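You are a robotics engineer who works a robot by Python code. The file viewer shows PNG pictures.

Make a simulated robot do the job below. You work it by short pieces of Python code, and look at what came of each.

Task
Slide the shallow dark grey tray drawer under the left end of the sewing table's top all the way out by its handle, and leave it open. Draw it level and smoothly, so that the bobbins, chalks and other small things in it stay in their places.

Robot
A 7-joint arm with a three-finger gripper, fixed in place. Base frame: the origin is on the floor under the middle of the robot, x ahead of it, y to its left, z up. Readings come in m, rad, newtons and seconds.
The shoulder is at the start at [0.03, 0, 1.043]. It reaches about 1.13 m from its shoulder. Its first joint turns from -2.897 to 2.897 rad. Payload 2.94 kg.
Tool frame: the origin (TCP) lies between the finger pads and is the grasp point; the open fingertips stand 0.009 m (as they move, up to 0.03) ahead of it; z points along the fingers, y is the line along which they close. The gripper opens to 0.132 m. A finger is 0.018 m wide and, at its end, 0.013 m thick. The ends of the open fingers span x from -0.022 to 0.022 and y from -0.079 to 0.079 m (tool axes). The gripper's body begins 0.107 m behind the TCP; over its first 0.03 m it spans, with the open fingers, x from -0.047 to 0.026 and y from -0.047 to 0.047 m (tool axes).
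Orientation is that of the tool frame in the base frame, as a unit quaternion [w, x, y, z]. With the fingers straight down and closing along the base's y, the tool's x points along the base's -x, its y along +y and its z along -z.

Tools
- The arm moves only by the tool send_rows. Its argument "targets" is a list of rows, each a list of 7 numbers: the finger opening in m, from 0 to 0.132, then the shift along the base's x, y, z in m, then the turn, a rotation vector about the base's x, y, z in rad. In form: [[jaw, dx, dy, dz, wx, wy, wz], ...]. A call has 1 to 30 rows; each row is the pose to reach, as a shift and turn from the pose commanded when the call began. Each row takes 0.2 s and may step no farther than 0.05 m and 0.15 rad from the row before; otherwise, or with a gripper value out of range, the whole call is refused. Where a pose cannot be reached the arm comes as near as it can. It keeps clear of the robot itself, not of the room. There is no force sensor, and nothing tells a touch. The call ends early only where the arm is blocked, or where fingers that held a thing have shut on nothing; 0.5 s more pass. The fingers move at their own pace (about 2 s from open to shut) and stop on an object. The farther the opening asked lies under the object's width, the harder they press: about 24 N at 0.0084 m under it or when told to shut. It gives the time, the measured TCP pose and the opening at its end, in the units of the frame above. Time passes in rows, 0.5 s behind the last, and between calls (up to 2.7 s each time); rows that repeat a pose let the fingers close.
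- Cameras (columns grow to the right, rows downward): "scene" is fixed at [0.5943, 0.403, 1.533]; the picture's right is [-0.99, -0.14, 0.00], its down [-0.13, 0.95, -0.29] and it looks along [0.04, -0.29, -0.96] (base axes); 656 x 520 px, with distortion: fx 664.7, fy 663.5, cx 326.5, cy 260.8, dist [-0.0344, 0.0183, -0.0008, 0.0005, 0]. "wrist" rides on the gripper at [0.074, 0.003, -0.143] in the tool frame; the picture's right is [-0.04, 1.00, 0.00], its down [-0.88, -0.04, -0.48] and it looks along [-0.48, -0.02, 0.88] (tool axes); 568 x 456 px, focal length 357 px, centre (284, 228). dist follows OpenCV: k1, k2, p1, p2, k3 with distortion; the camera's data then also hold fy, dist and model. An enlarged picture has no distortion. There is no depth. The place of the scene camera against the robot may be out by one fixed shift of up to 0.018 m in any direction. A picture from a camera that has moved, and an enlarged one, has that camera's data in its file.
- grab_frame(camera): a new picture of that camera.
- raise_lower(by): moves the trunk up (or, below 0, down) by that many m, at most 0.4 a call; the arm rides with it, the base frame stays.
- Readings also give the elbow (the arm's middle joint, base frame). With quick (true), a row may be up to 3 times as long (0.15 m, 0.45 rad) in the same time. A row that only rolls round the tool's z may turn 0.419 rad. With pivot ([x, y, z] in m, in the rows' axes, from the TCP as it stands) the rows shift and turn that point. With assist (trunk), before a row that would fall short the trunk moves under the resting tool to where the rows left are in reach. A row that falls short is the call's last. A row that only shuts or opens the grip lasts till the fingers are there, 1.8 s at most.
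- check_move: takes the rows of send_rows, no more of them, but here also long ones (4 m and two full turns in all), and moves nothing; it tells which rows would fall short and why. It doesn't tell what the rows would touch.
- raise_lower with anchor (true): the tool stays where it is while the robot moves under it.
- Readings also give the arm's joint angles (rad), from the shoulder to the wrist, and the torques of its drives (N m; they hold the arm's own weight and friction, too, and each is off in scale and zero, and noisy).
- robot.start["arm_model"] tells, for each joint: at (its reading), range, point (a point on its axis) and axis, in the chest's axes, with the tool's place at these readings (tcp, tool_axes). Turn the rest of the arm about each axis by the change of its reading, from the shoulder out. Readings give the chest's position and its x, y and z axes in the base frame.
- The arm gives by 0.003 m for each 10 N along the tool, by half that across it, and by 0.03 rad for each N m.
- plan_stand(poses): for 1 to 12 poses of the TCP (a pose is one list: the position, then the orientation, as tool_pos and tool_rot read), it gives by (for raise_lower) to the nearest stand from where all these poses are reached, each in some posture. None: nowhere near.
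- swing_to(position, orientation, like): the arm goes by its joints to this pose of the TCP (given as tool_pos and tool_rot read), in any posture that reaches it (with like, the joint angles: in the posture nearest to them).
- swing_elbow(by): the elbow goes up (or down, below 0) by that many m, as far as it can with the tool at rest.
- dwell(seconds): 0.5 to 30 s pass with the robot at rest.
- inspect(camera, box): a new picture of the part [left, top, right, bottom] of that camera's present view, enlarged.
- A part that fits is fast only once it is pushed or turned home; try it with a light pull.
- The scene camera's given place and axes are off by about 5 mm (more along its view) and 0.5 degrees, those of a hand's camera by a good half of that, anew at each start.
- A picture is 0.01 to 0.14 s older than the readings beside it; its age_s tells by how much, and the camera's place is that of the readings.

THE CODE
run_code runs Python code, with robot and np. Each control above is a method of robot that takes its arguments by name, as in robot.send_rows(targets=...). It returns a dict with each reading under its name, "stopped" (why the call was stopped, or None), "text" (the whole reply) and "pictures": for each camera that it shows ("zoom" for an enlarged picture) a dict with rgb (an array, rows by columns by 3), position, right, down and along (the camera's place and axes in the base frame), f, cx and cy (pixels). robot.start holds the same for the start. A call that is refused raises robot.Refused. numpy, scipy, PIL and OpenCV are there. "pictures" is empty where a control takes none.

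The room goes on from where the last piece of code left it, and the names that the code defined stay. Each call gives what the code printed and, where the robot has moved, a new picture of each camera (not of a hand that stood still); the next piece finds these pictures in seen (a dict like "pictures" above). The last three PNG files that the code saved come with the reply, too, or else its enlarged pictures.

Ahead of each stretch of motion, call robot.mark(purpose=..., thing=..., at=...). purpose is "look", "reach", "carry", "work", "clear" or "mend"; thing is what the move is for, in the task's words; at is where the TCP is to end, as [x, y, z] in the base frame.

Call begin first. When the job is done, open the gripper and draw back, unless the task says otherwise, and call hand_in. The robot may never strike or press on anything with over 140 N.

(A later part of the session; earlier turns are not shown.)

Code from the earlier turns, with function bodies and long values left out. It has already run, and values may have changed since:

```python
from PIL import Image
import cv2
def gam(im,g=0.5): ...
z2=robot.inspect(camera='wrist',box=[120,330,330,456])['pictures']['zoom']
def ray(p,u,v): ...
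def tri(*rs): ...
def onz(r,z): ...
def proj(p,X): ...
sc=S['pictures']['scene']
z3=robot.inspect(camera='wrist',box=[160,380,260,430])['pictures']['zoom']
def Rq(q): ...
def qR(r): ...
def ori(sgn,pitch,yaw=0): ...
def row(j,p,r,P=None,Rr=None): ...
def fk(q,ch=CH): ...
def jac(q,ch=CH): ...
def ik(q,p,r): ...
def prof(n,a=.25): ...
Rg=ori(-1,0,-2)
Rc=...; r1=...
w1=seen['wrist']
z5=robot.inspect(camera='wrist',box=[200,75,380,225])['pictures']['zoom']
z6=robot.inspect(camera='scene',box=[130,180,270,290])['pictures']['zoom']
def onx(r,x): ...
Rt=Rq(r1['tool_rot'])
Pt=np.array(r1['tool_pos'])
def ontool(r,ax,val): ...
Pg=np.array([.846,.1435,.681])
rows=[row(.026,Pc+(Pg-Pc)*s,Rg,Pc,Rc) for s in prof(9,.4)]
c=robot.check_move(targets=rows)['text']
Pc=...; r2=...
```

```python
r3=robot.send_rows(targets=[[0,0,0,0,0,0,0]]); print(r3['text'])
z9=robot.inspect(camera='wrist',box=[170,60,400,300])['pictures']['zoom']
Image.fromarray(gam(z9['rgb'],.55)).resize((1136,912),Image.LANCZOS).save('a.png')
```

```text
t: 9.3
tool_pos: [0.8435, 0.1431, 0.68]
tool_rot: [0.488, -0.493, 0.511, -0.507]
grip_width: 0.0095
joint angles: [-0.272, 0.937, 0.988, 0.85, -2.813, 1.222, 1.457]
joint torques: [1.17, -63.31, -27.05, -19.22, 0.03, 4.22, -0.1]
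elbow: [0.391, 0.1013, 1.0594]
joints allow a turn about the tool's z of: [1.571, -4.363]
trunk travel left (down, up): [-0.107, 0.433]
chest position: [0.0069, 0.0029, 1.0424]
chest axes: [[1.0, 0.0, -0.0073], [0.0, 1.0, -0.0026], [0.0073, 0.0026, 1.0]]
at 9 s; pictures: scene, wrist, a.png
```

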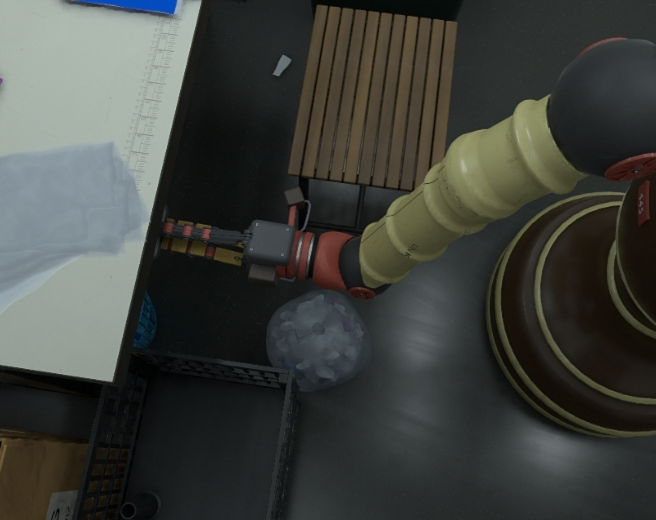

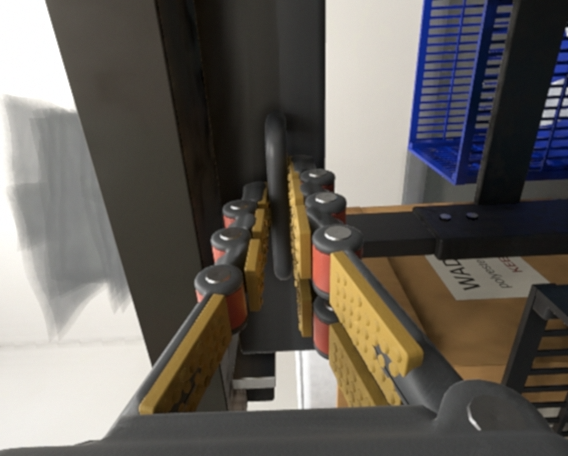

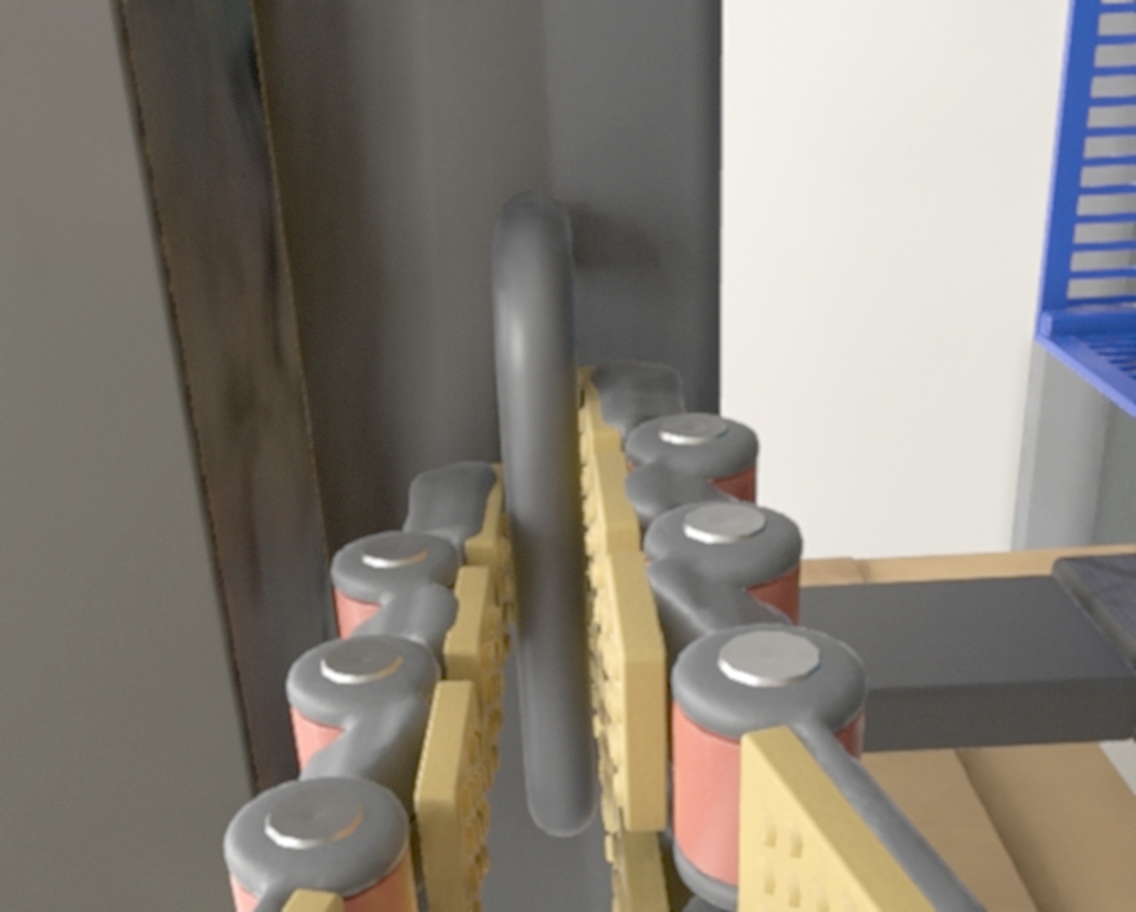

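```python
def force(r,ref):
    q=r['joint angles']; return np.linalg.lstsq(jac(q)[:3].T,-(np.array(r['joint torques'])-np.array(ref['joint torques'])),rcond=None)[0].round(1)
print('F grip',force(r3,r2))
def snap():
    a=robot.inspect(camera='wrist',box=[170,60,400,300])['pictures']['zoom']
    Image.fromarray(gam(a['rgb'],.55)).resize((1136,912),Image.LANCZOS).save('a.png')
    b=robot.inspect(camera='scene',box=[110,120,410,360])['pictures']['zoom']
    Image.fromarray(gam(b['rgb'],.6)).resize((1312,1040),Image.LANCZOS).save('b.png')
    return a,b
Pn=Pc+np.array([-.14,0,-.0015])
rows=[row(0,Pc+(Pn-Pc)*s,Rg,Pc,Rc) for s in prof(18,.3)]
for i,r_ in enumerate(rows): r_[3]=-.0015*min(1,(i+1)/4)
robot.mark(purpose='work',thing='tray drawer',at=list(map(float,Pn)))
r4=robot.send_rows(targets=rows); print(r4['text']); Pc=Pn.copy(); print(Pc)
a4,b4=snap()
```

```text
F grip [ -0.2   2.2 -11.9]
t: 13.1
tool_pos: [0.7063, 0.1421, 0.6808]
tool_rot: [0.488, -0.493, 0.512, -0.506]
grip_width: 0.0095
joint angles: [-0.358, 0.724, 1.204, 1.101, -2.744, 1.464, 1.531]
joint torques: [-1.18, -59.36, -26.79, -16.73, -0.08, 5.67, -0.08]
elbow: [0.3497, 0.1202, 1.0915]
joints allow a turn about the tool's z of: [1.396, -4.538]
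trunk travel left (down, up): [-0.107, 0.433]
chest position: [0.0069, 0.0032, 1.0424]
chest axes: [[1.0, -0.0001, -0.0073], [0.0, 1.0, -0.0028], [0.0073, 0.0028, 1.0]]
[0.706  0.1435 0.6795]
at 13 s; pictures: scene, wrist, a.png, b.png
```

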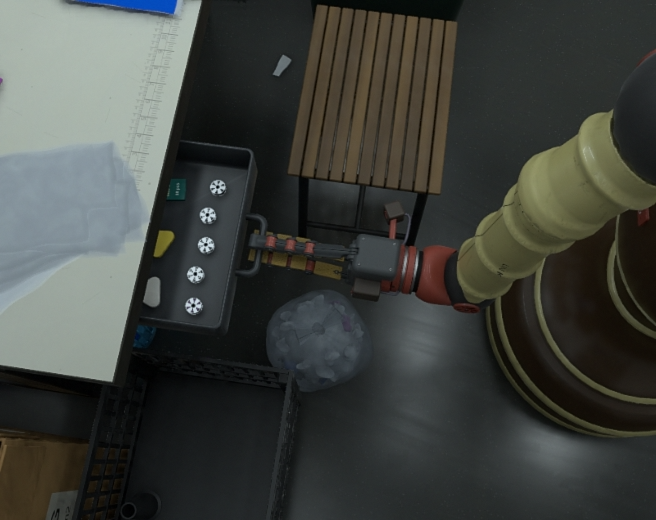

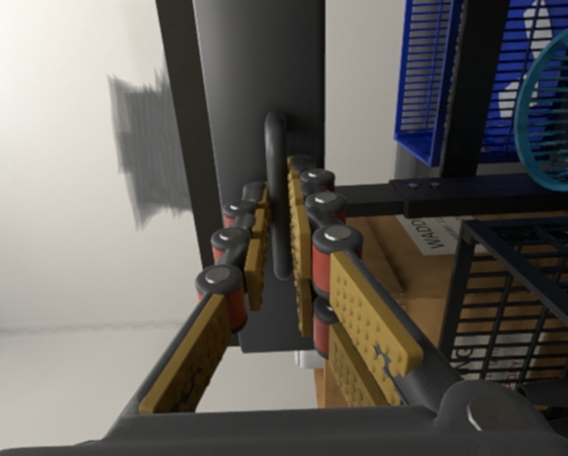

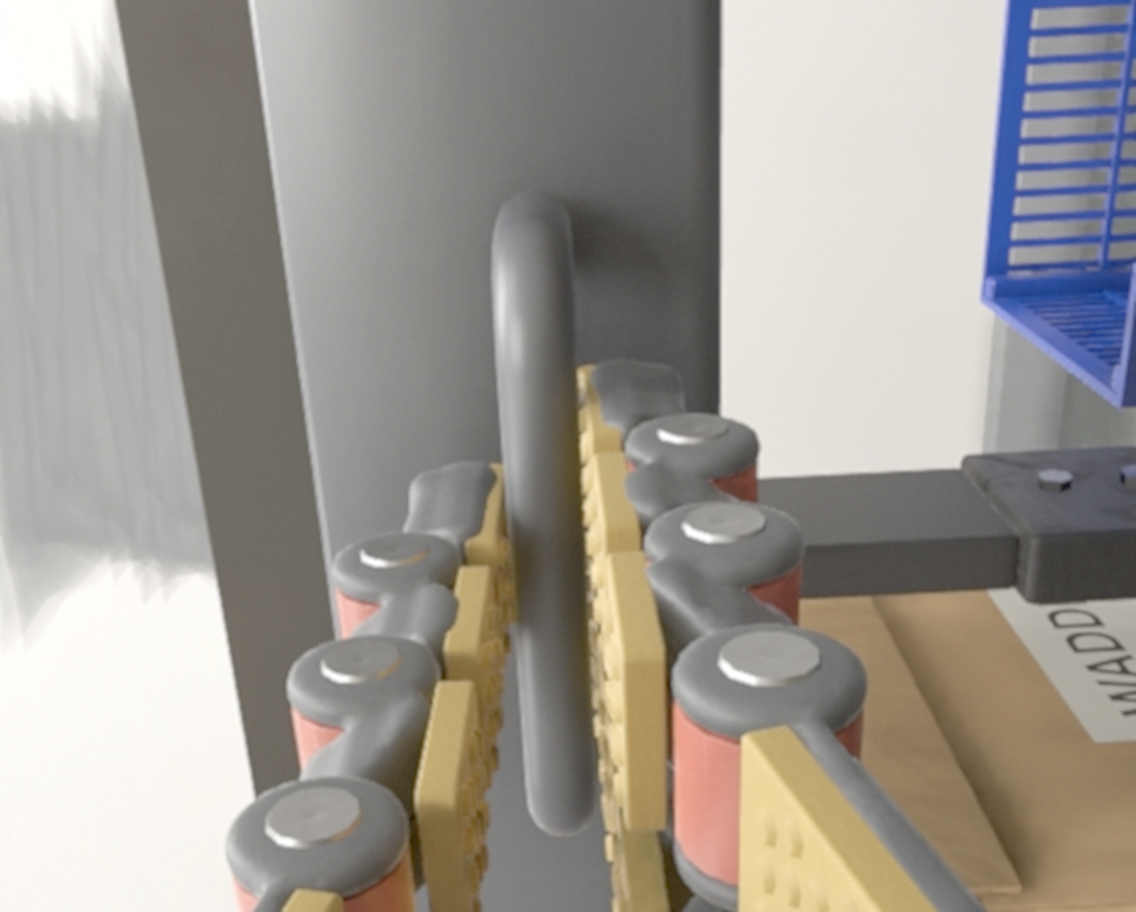

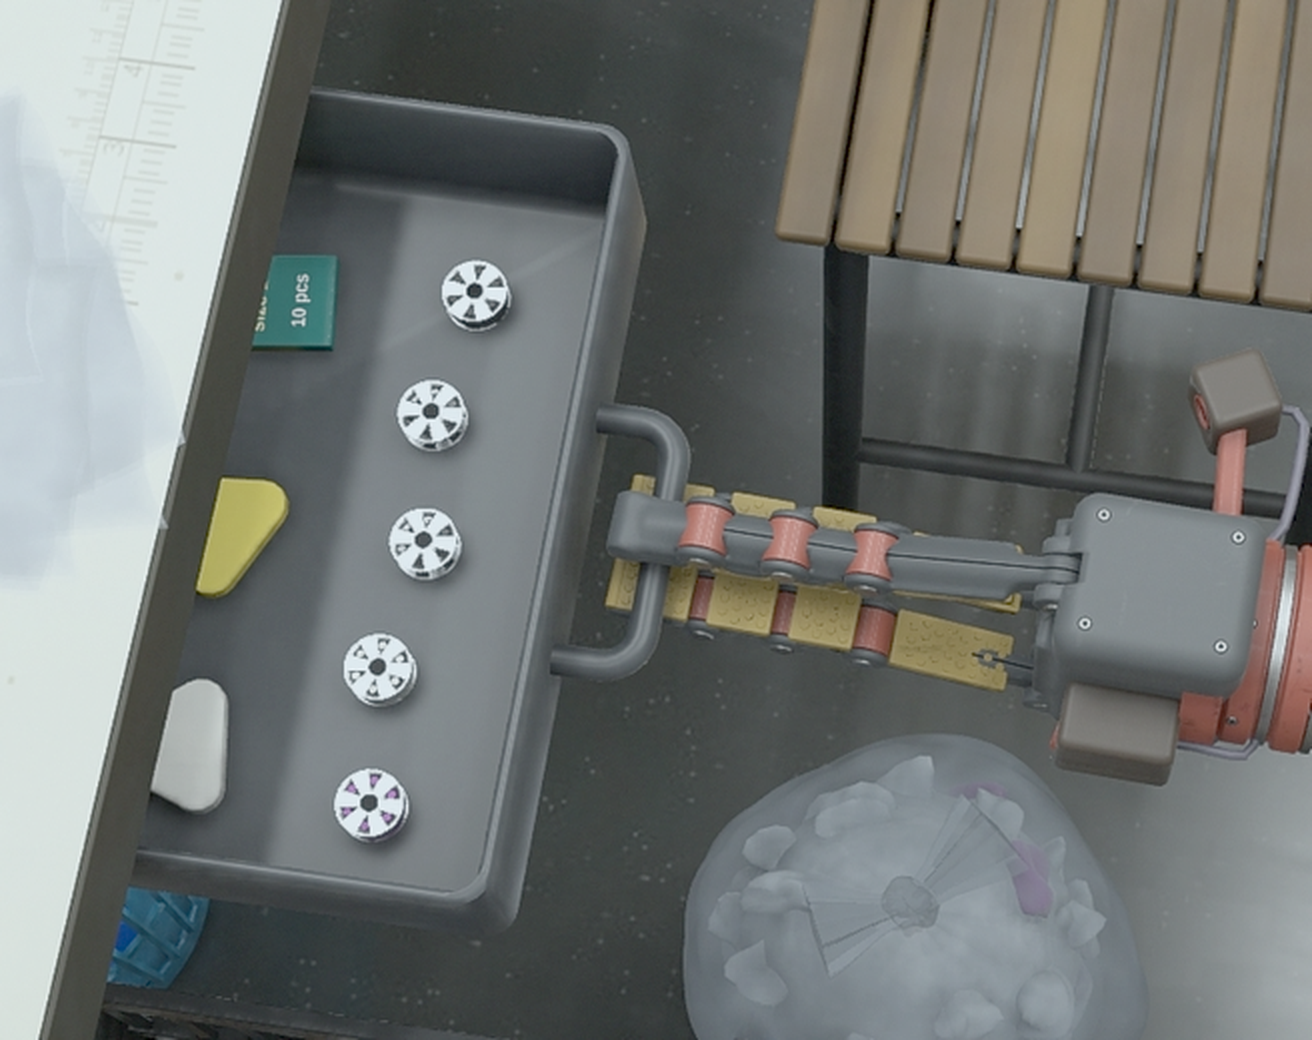

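```python
g4=cv2.cvtColor(b4['rgb'],cv2.COLOR_RGB2GRAY); tpl=g4[180:365,160:245].copy()
def drawer_x(b):
    g=cv2.cvtColor(b['rgb'],cv2.COLOR_RGB2GRAY); m=cv2.matchTemplate(g,tpl,cv2.TM_CCOEFF_NORMED)
    _,s,_,(u,v)=cv2.minMaxLoc(m); return onz(ray(b,u+52,v+90),.67),round(s,2)
X,_=drawer_x(b4); print(X); prev=r4; log=[]
robot.mark(purpose='work',thing='tray drawer',at=[float(Pc[0]-.08),float(Pc[1]),.6775])
for k in range(4):
    Pn=np.array([Pc[0]-.02,Pc[1],.6775])
    r=robot.send_rows(targets=[row(0,Pc+(Pn-Pc)*s,Rg,Pc,Rc) for s in (.3,.7,1)]); Pc=Pn
    b=robot.inspect(camera='scene',box=[110,120,410,360])['pictures']['zoom']
    Xn,s=drawer_x(b); F=force(r,prev); log.append((r,b))
    print(r['t'],r['stopped'],Pc,r['tool_pos'],r['grip_width'],r['joint torques'],'dF',F,'moved',(Xn-X).round(4),s)
    end = r['stopped'] or F[0]>12 or X[0]-Xn[0]<.016
    X=Xn; prev=r
    if end: break
a5,b5=snap()
```

```text
[0.7967 0.1447 0.67  ]
14.1 None [0.686  0.1435 0.6775] [0.686, 0.1441, 0.6801] 0.0095 [-0.53, -50.55, -21.88, -12.36, 0.41, 4.24, -0.08] dF [ 0.9  1.3 10.6] moved [-0.02  0.    0.  ] 0.9
15.2 None [0.666  0.1435 0.6775] [0.665, 0.144, 0.681] 0.0095 [-2.86, -45.9, -19.93, -10.61, -0.44, 3.21, -0.08] dF [ 0.1 -3.6  6.8] moved [-0.0219  0.0003  0.    ] 0.86
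16.2 None [0.646  0.1435 0.6775] [0.6456, 0.1438, 0.6793] 0.0095 [1.2, -45.14, -17.63, -7.73, 0.93, 3.39, -0.01] dF [ 4.2  7.2 -2.2] moved [-0.0198 -0.0001  0.    ] 0.8
17.7 None [0.626  0.1435 0.6775] [0.6266, 0.142, 0.6798] 0.0095 [-2.04, -41.4, -17.42, -7.78, -0.91, 2.73, -0.09] dF [-2.2 -6.1  7.2] moved [-0.0193  0.      0.    ] 0.74
at 18 s; pictures: scene, wrist, a.png, b.png
```

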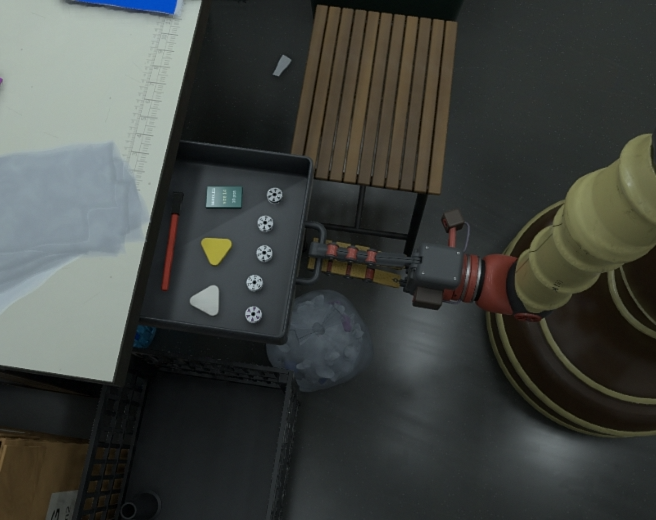

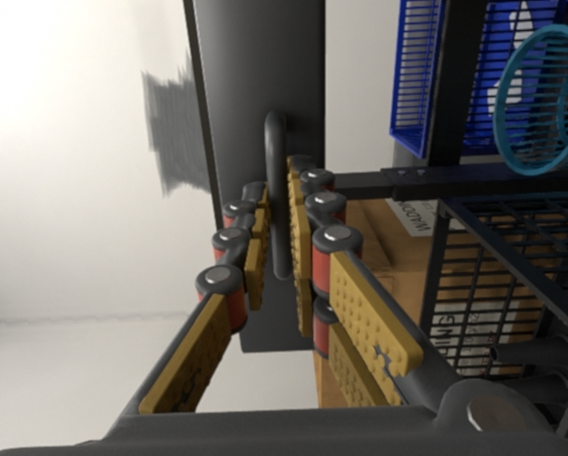

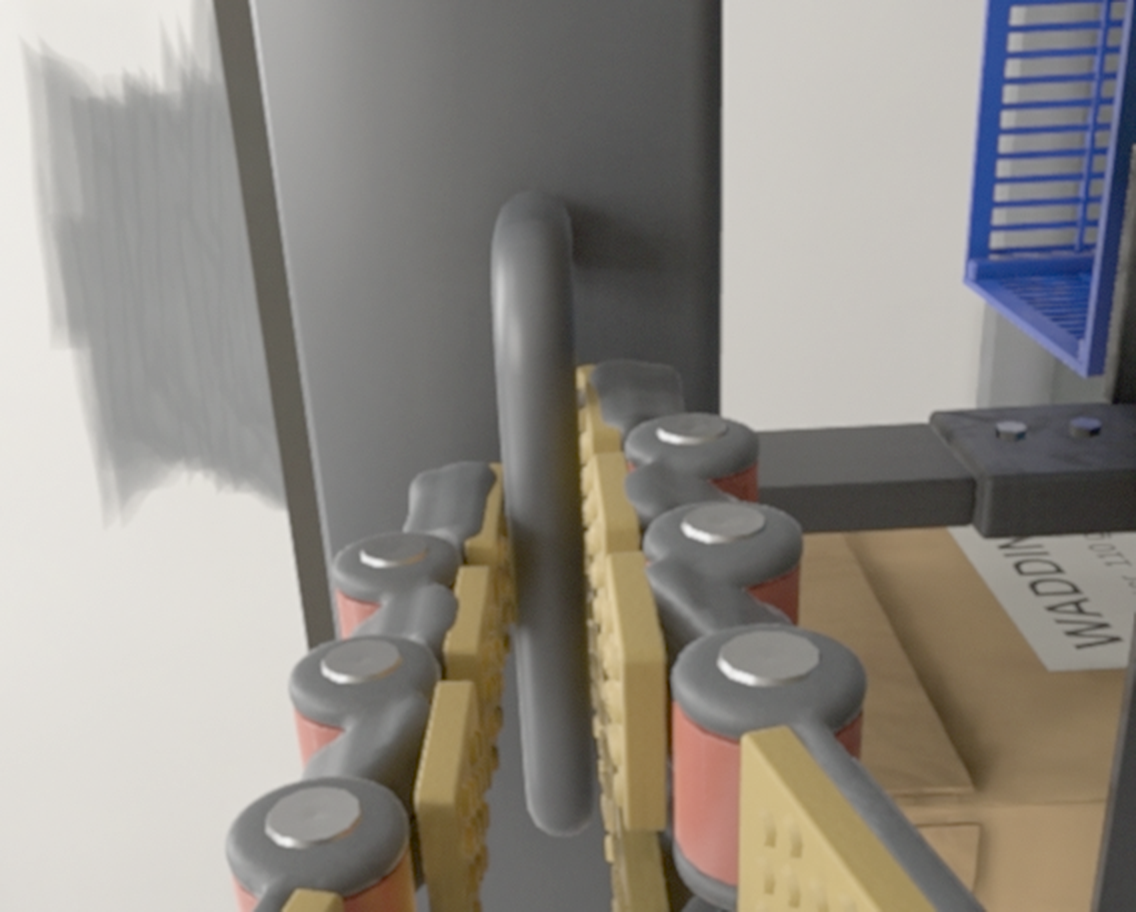

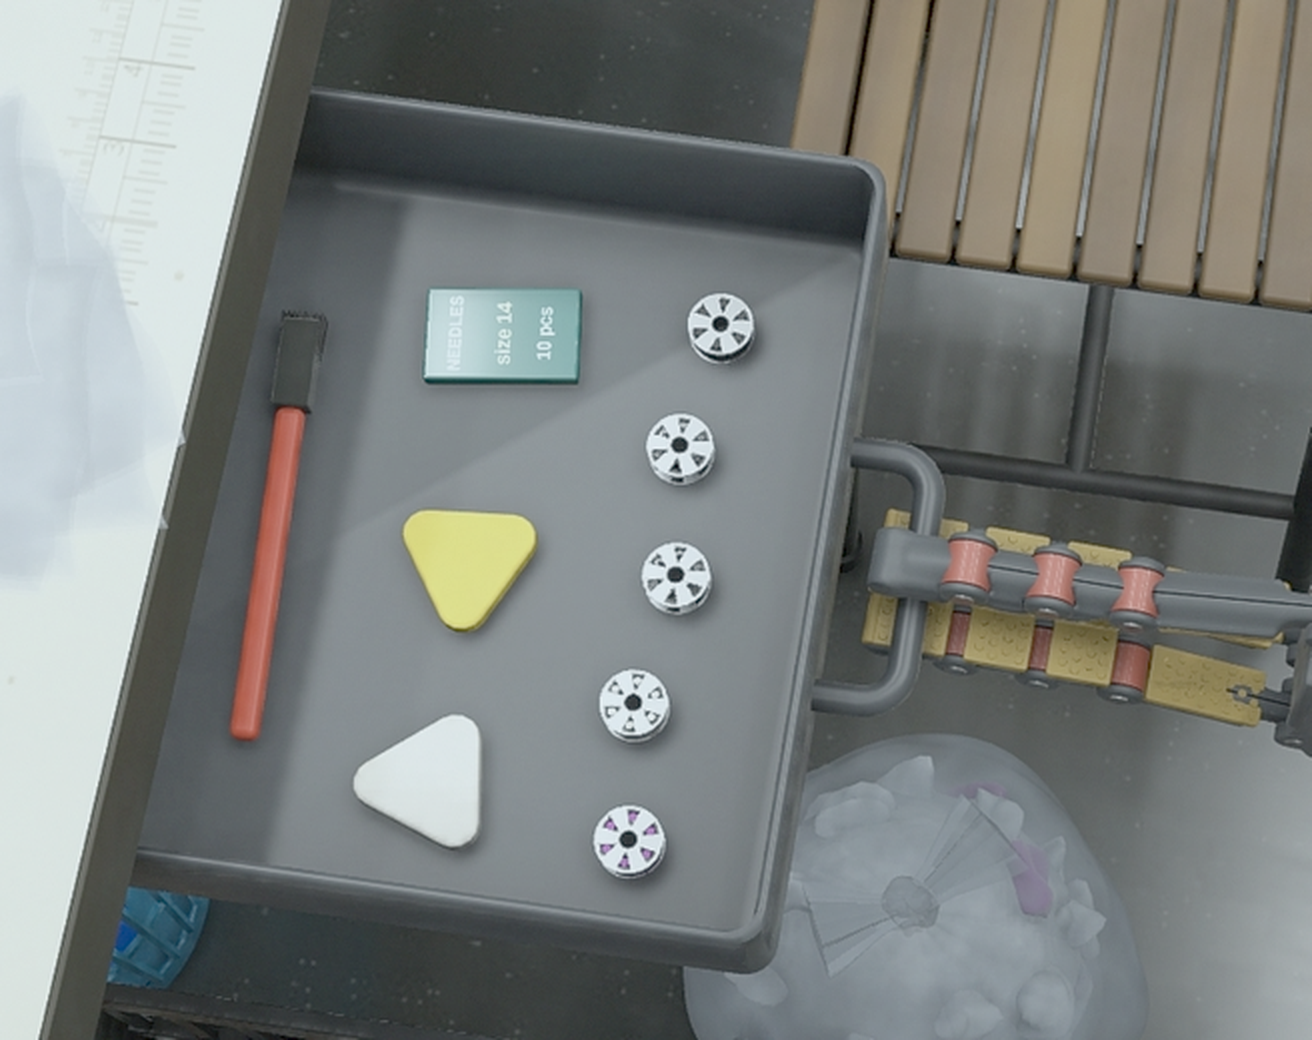

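```python
g5=cv2.cvtColor(b5['rgb'],cv2.COLOR_RGB2GRAY); tpl=g5[198:383,286:371].copy()
X,_=drawer_x(b5); print(X)
robot.mark(purpose='work',thing='tray drawer',at=[float(Pc[0]-.06),float(Pc[1]),.678])
for k in range(3):
    Pn=np.array([Pc[0]-.02,Pc[1],.678])
    r=robot.send_rows(targets=[row(0,Pc+(Pn-Pc)*s,Rg,Pc,Rc) for s in (.3,.7,1)]); Pc=Pn
    b=robot.inspect(camera='scene',box=[110,120,410,360])['pictures']['zoom']
    Xn,s=drawer_x(b); F=force(r,prev); log.append((r,b))
    print(r['t'],r['stopped'],Pc,r['tool_pos'],r['grip_width'],r['joint torques'],'dF',F,'moved',(Xn-X).round(4),s)
    end = r['stopped'] or F[0]>12 or X[0]-Xn[0]<.016
    X=Xn; prev=r
    if end: break
a6,b6=snap()
```

```text
[0.7156 0.1456 0.67  ]
18.6 None [0.606  0.1435 0.678 ] [0.6149, 0.1434, 0.6798] 0.0095 [-6.0, -36.31, -8.35, 2.4, -0.34, 4.03, 0.05] dF [27.7  0.1 -6.7] moved [-0.0114 -0.0003  0.    ] 0.93
at 19 s; pictures: scene, wrist, a.png, b.png
```

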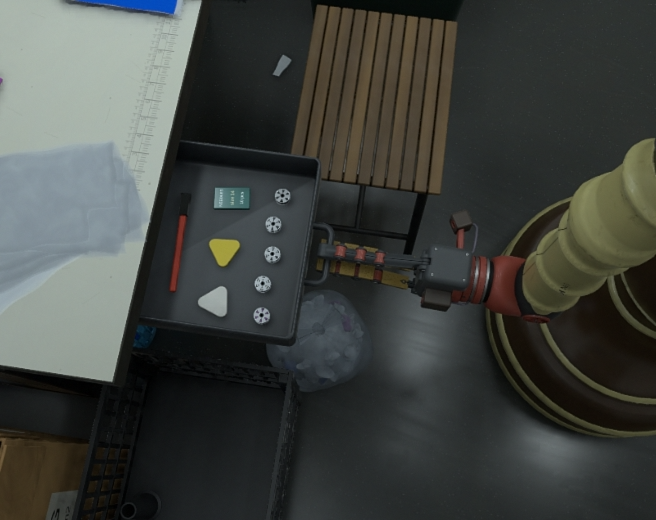

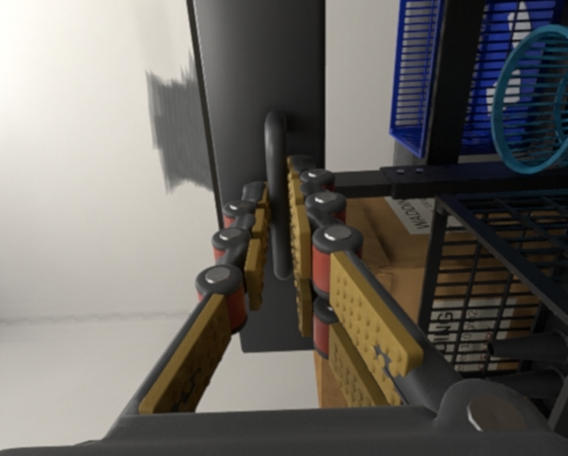

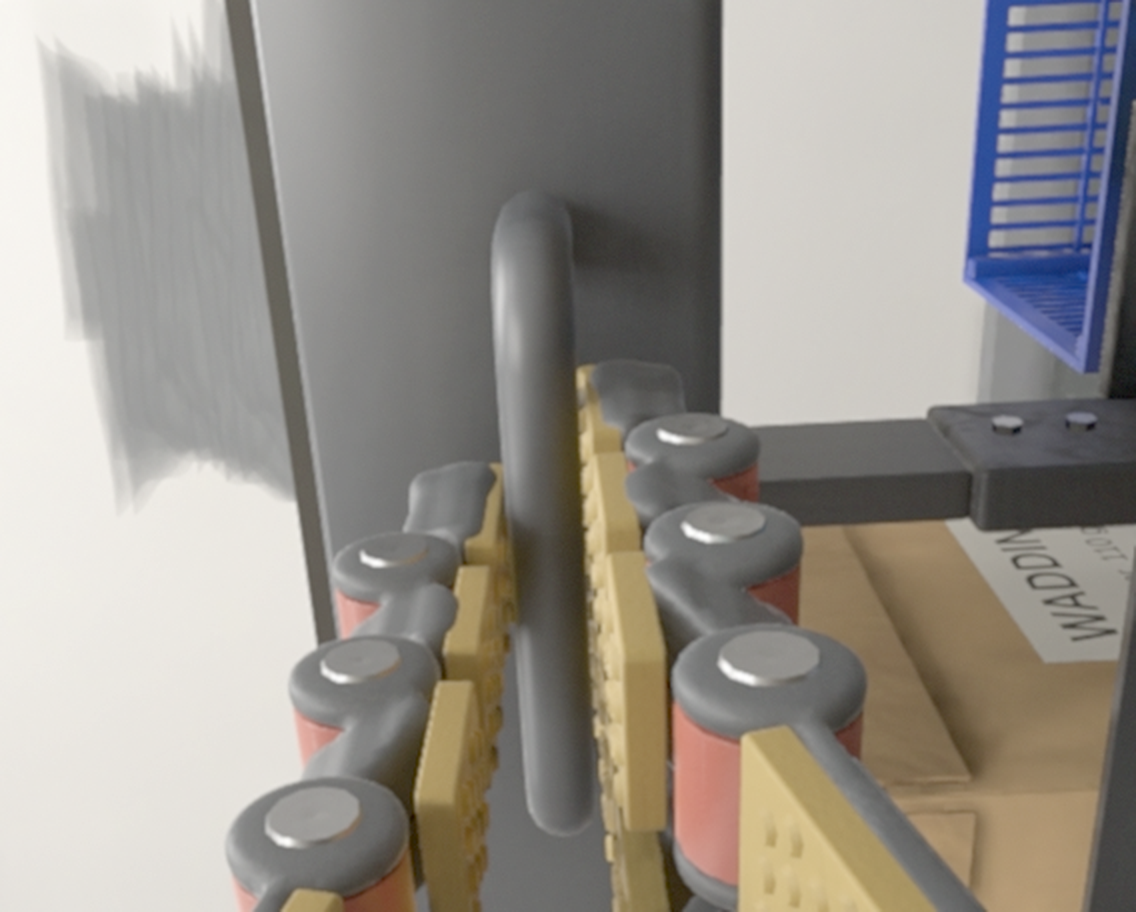

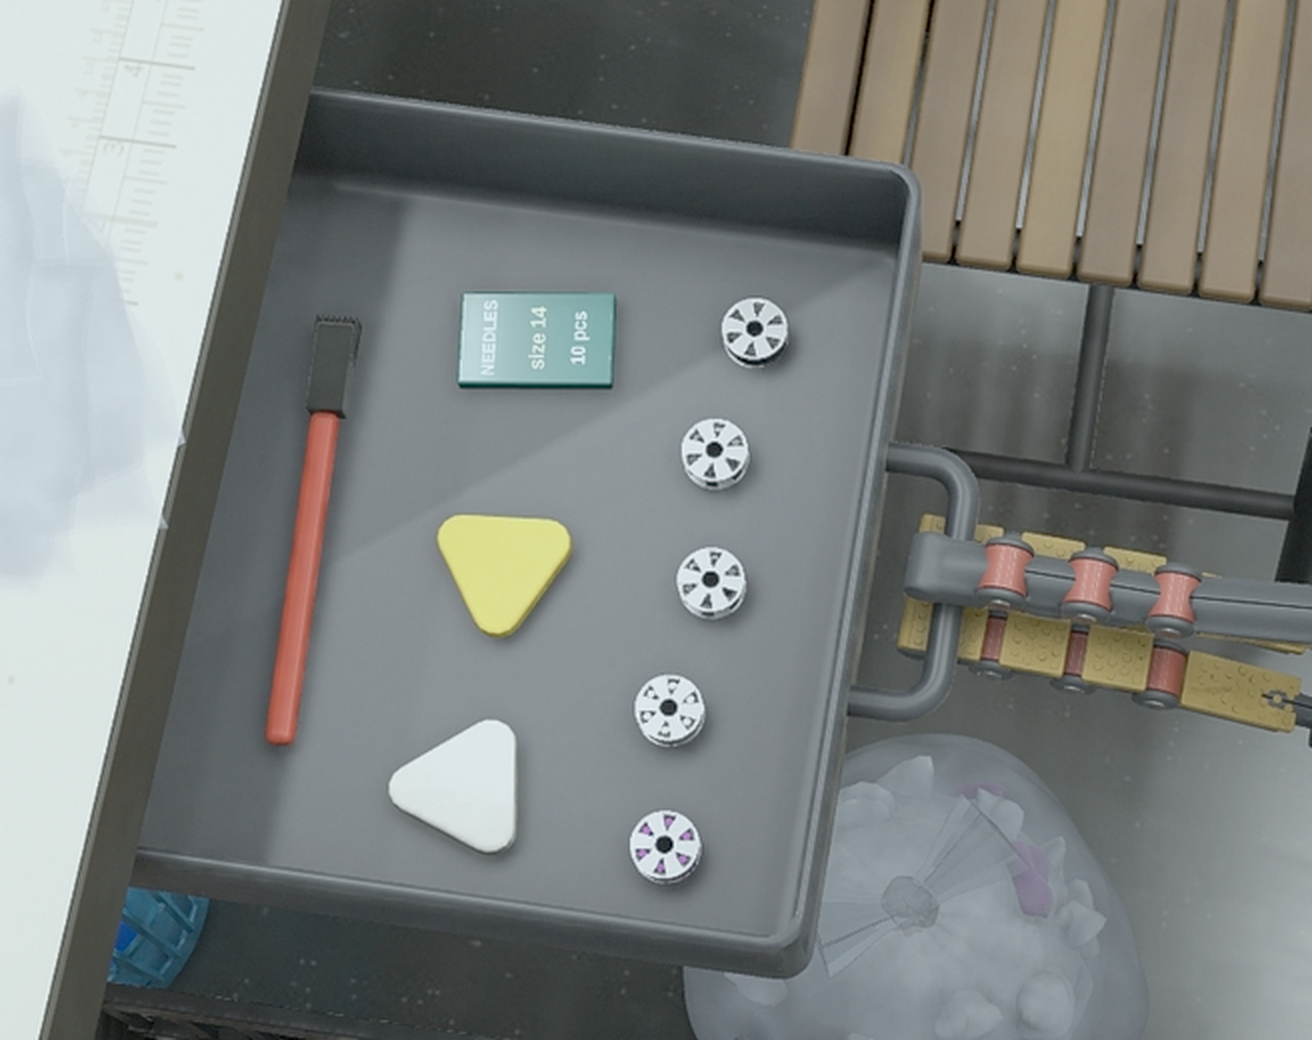

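```python
Pn=np.array([.53,.1435,.685])
rows=[row(.035,Pc,Rg,Pc,Rc)]+[row(.035+.035*s,Pc+(Pn-Pc)*s,Rg,Pc,Rc) for s in prof(7,.4)]
c=robot.check_move(targets=rows)['text']; print(c)
if c.startswith('every'):
    robot.mark(purpose='clear',thing='handle of the tray drawer',at=list(map(float,Pn)))
    r=robot.send_rows(targets=rows); print(r['text']); Pc=Pn
    a7,b7=snap(); print(drawer_x(b6),drawer_x(b7))
```

```text
every row is in reach
t: 21.9
tool_pos: [0.5284, 0.1435, 0.6872]
tool_rot: [0.489, -0.493, 0.509, -0.509]
grip_width: 0.0694
joint angles: [-0.585, 0.567, 1.415, 1.342, -2.512, 1.719, 1.677]
joint torques: [0.17, -32.84, -12.36, -3.1, 0.22, 2.06, 0.08]
elbow: [0.2878, 0.1678, 1.1058]
joints allow a turn about the tool's z of: [1.396, -4.712]
trunk travel left (down, up): [-0.107, 0.433]
chest position: [0.0035, 0.0035, 1.0429]
chest axes: [[1.0, 0.0, -0.0036], [0.0, 1.0, -0.0027], [0.0036, 0.0027, 1.0]]
(array([0.7042, 0.1453, 0.67  ]), 0.93) (array([0.7042, 0.1453, 0.67  ]), 0.93)
at 22 s; pictures: scene, wrist, a.png, b.png
```

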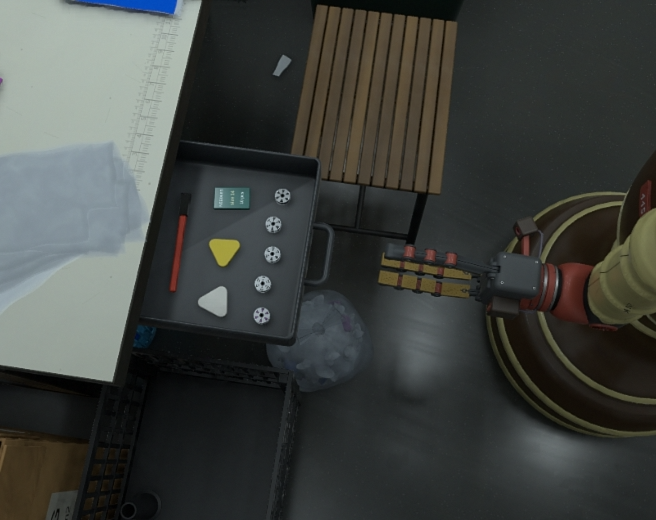

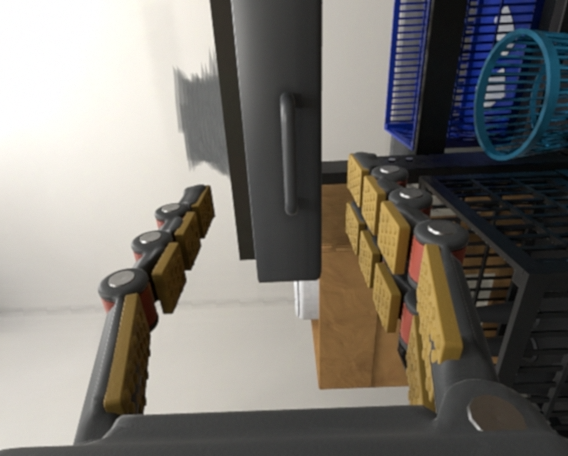

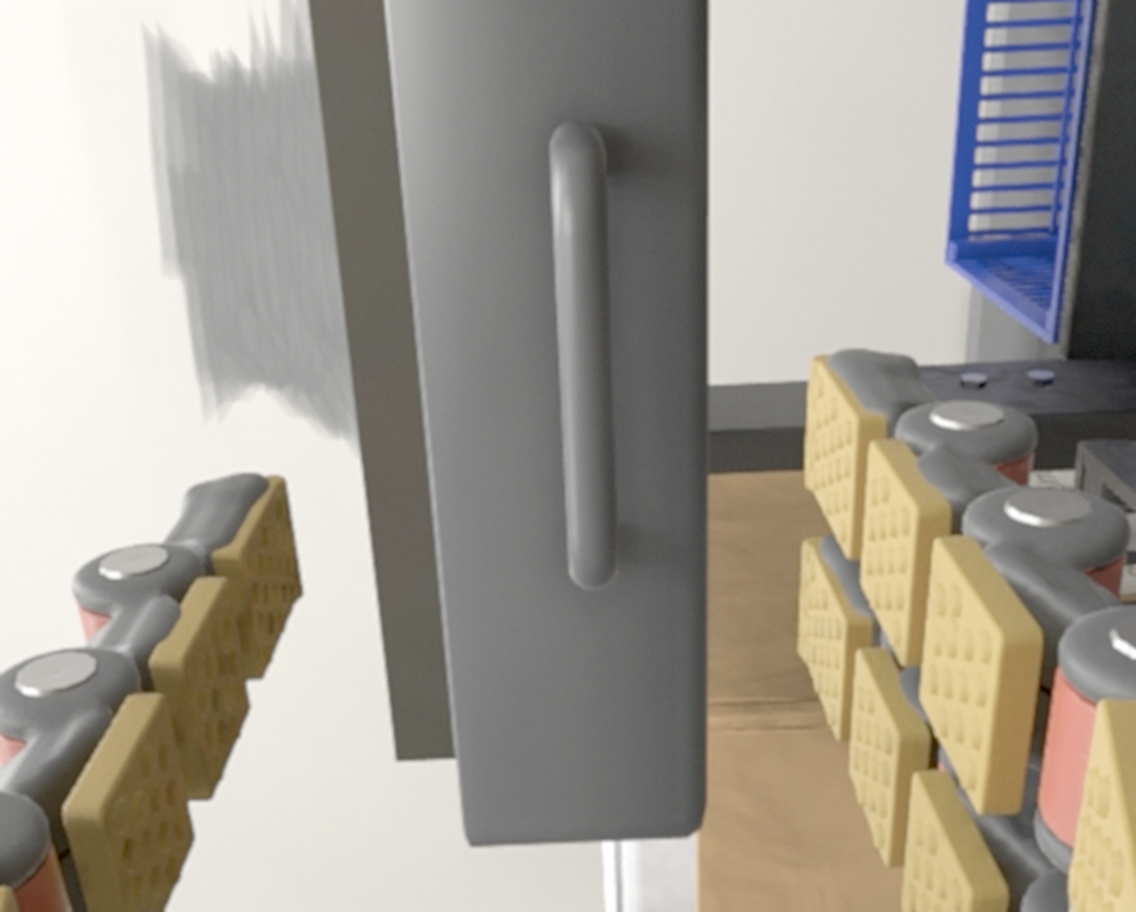

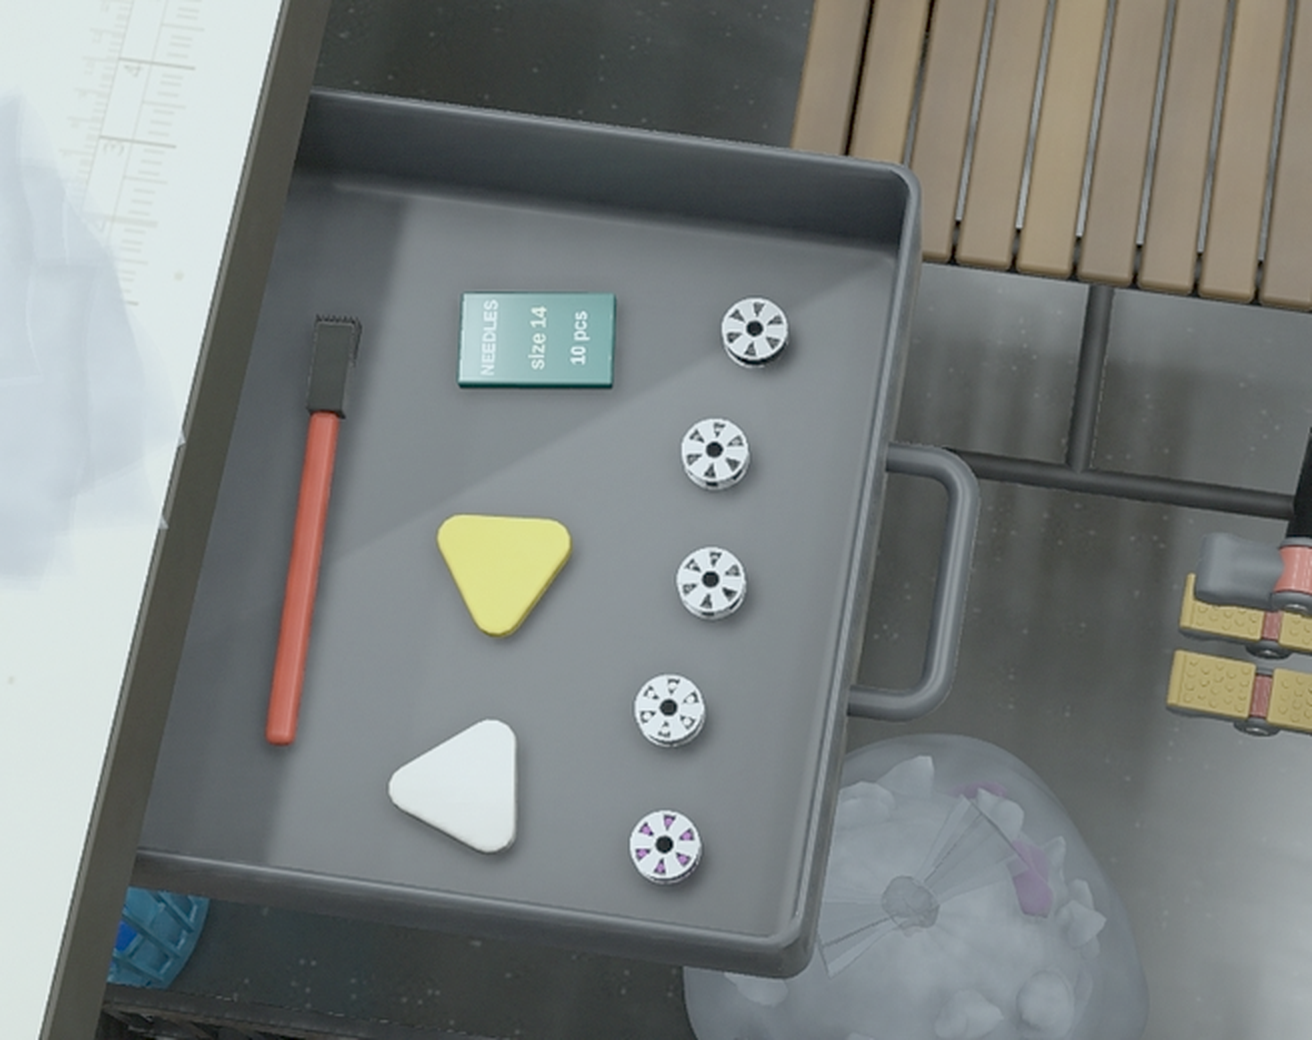

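Request:
hand_in()

```text
Handed in.
```

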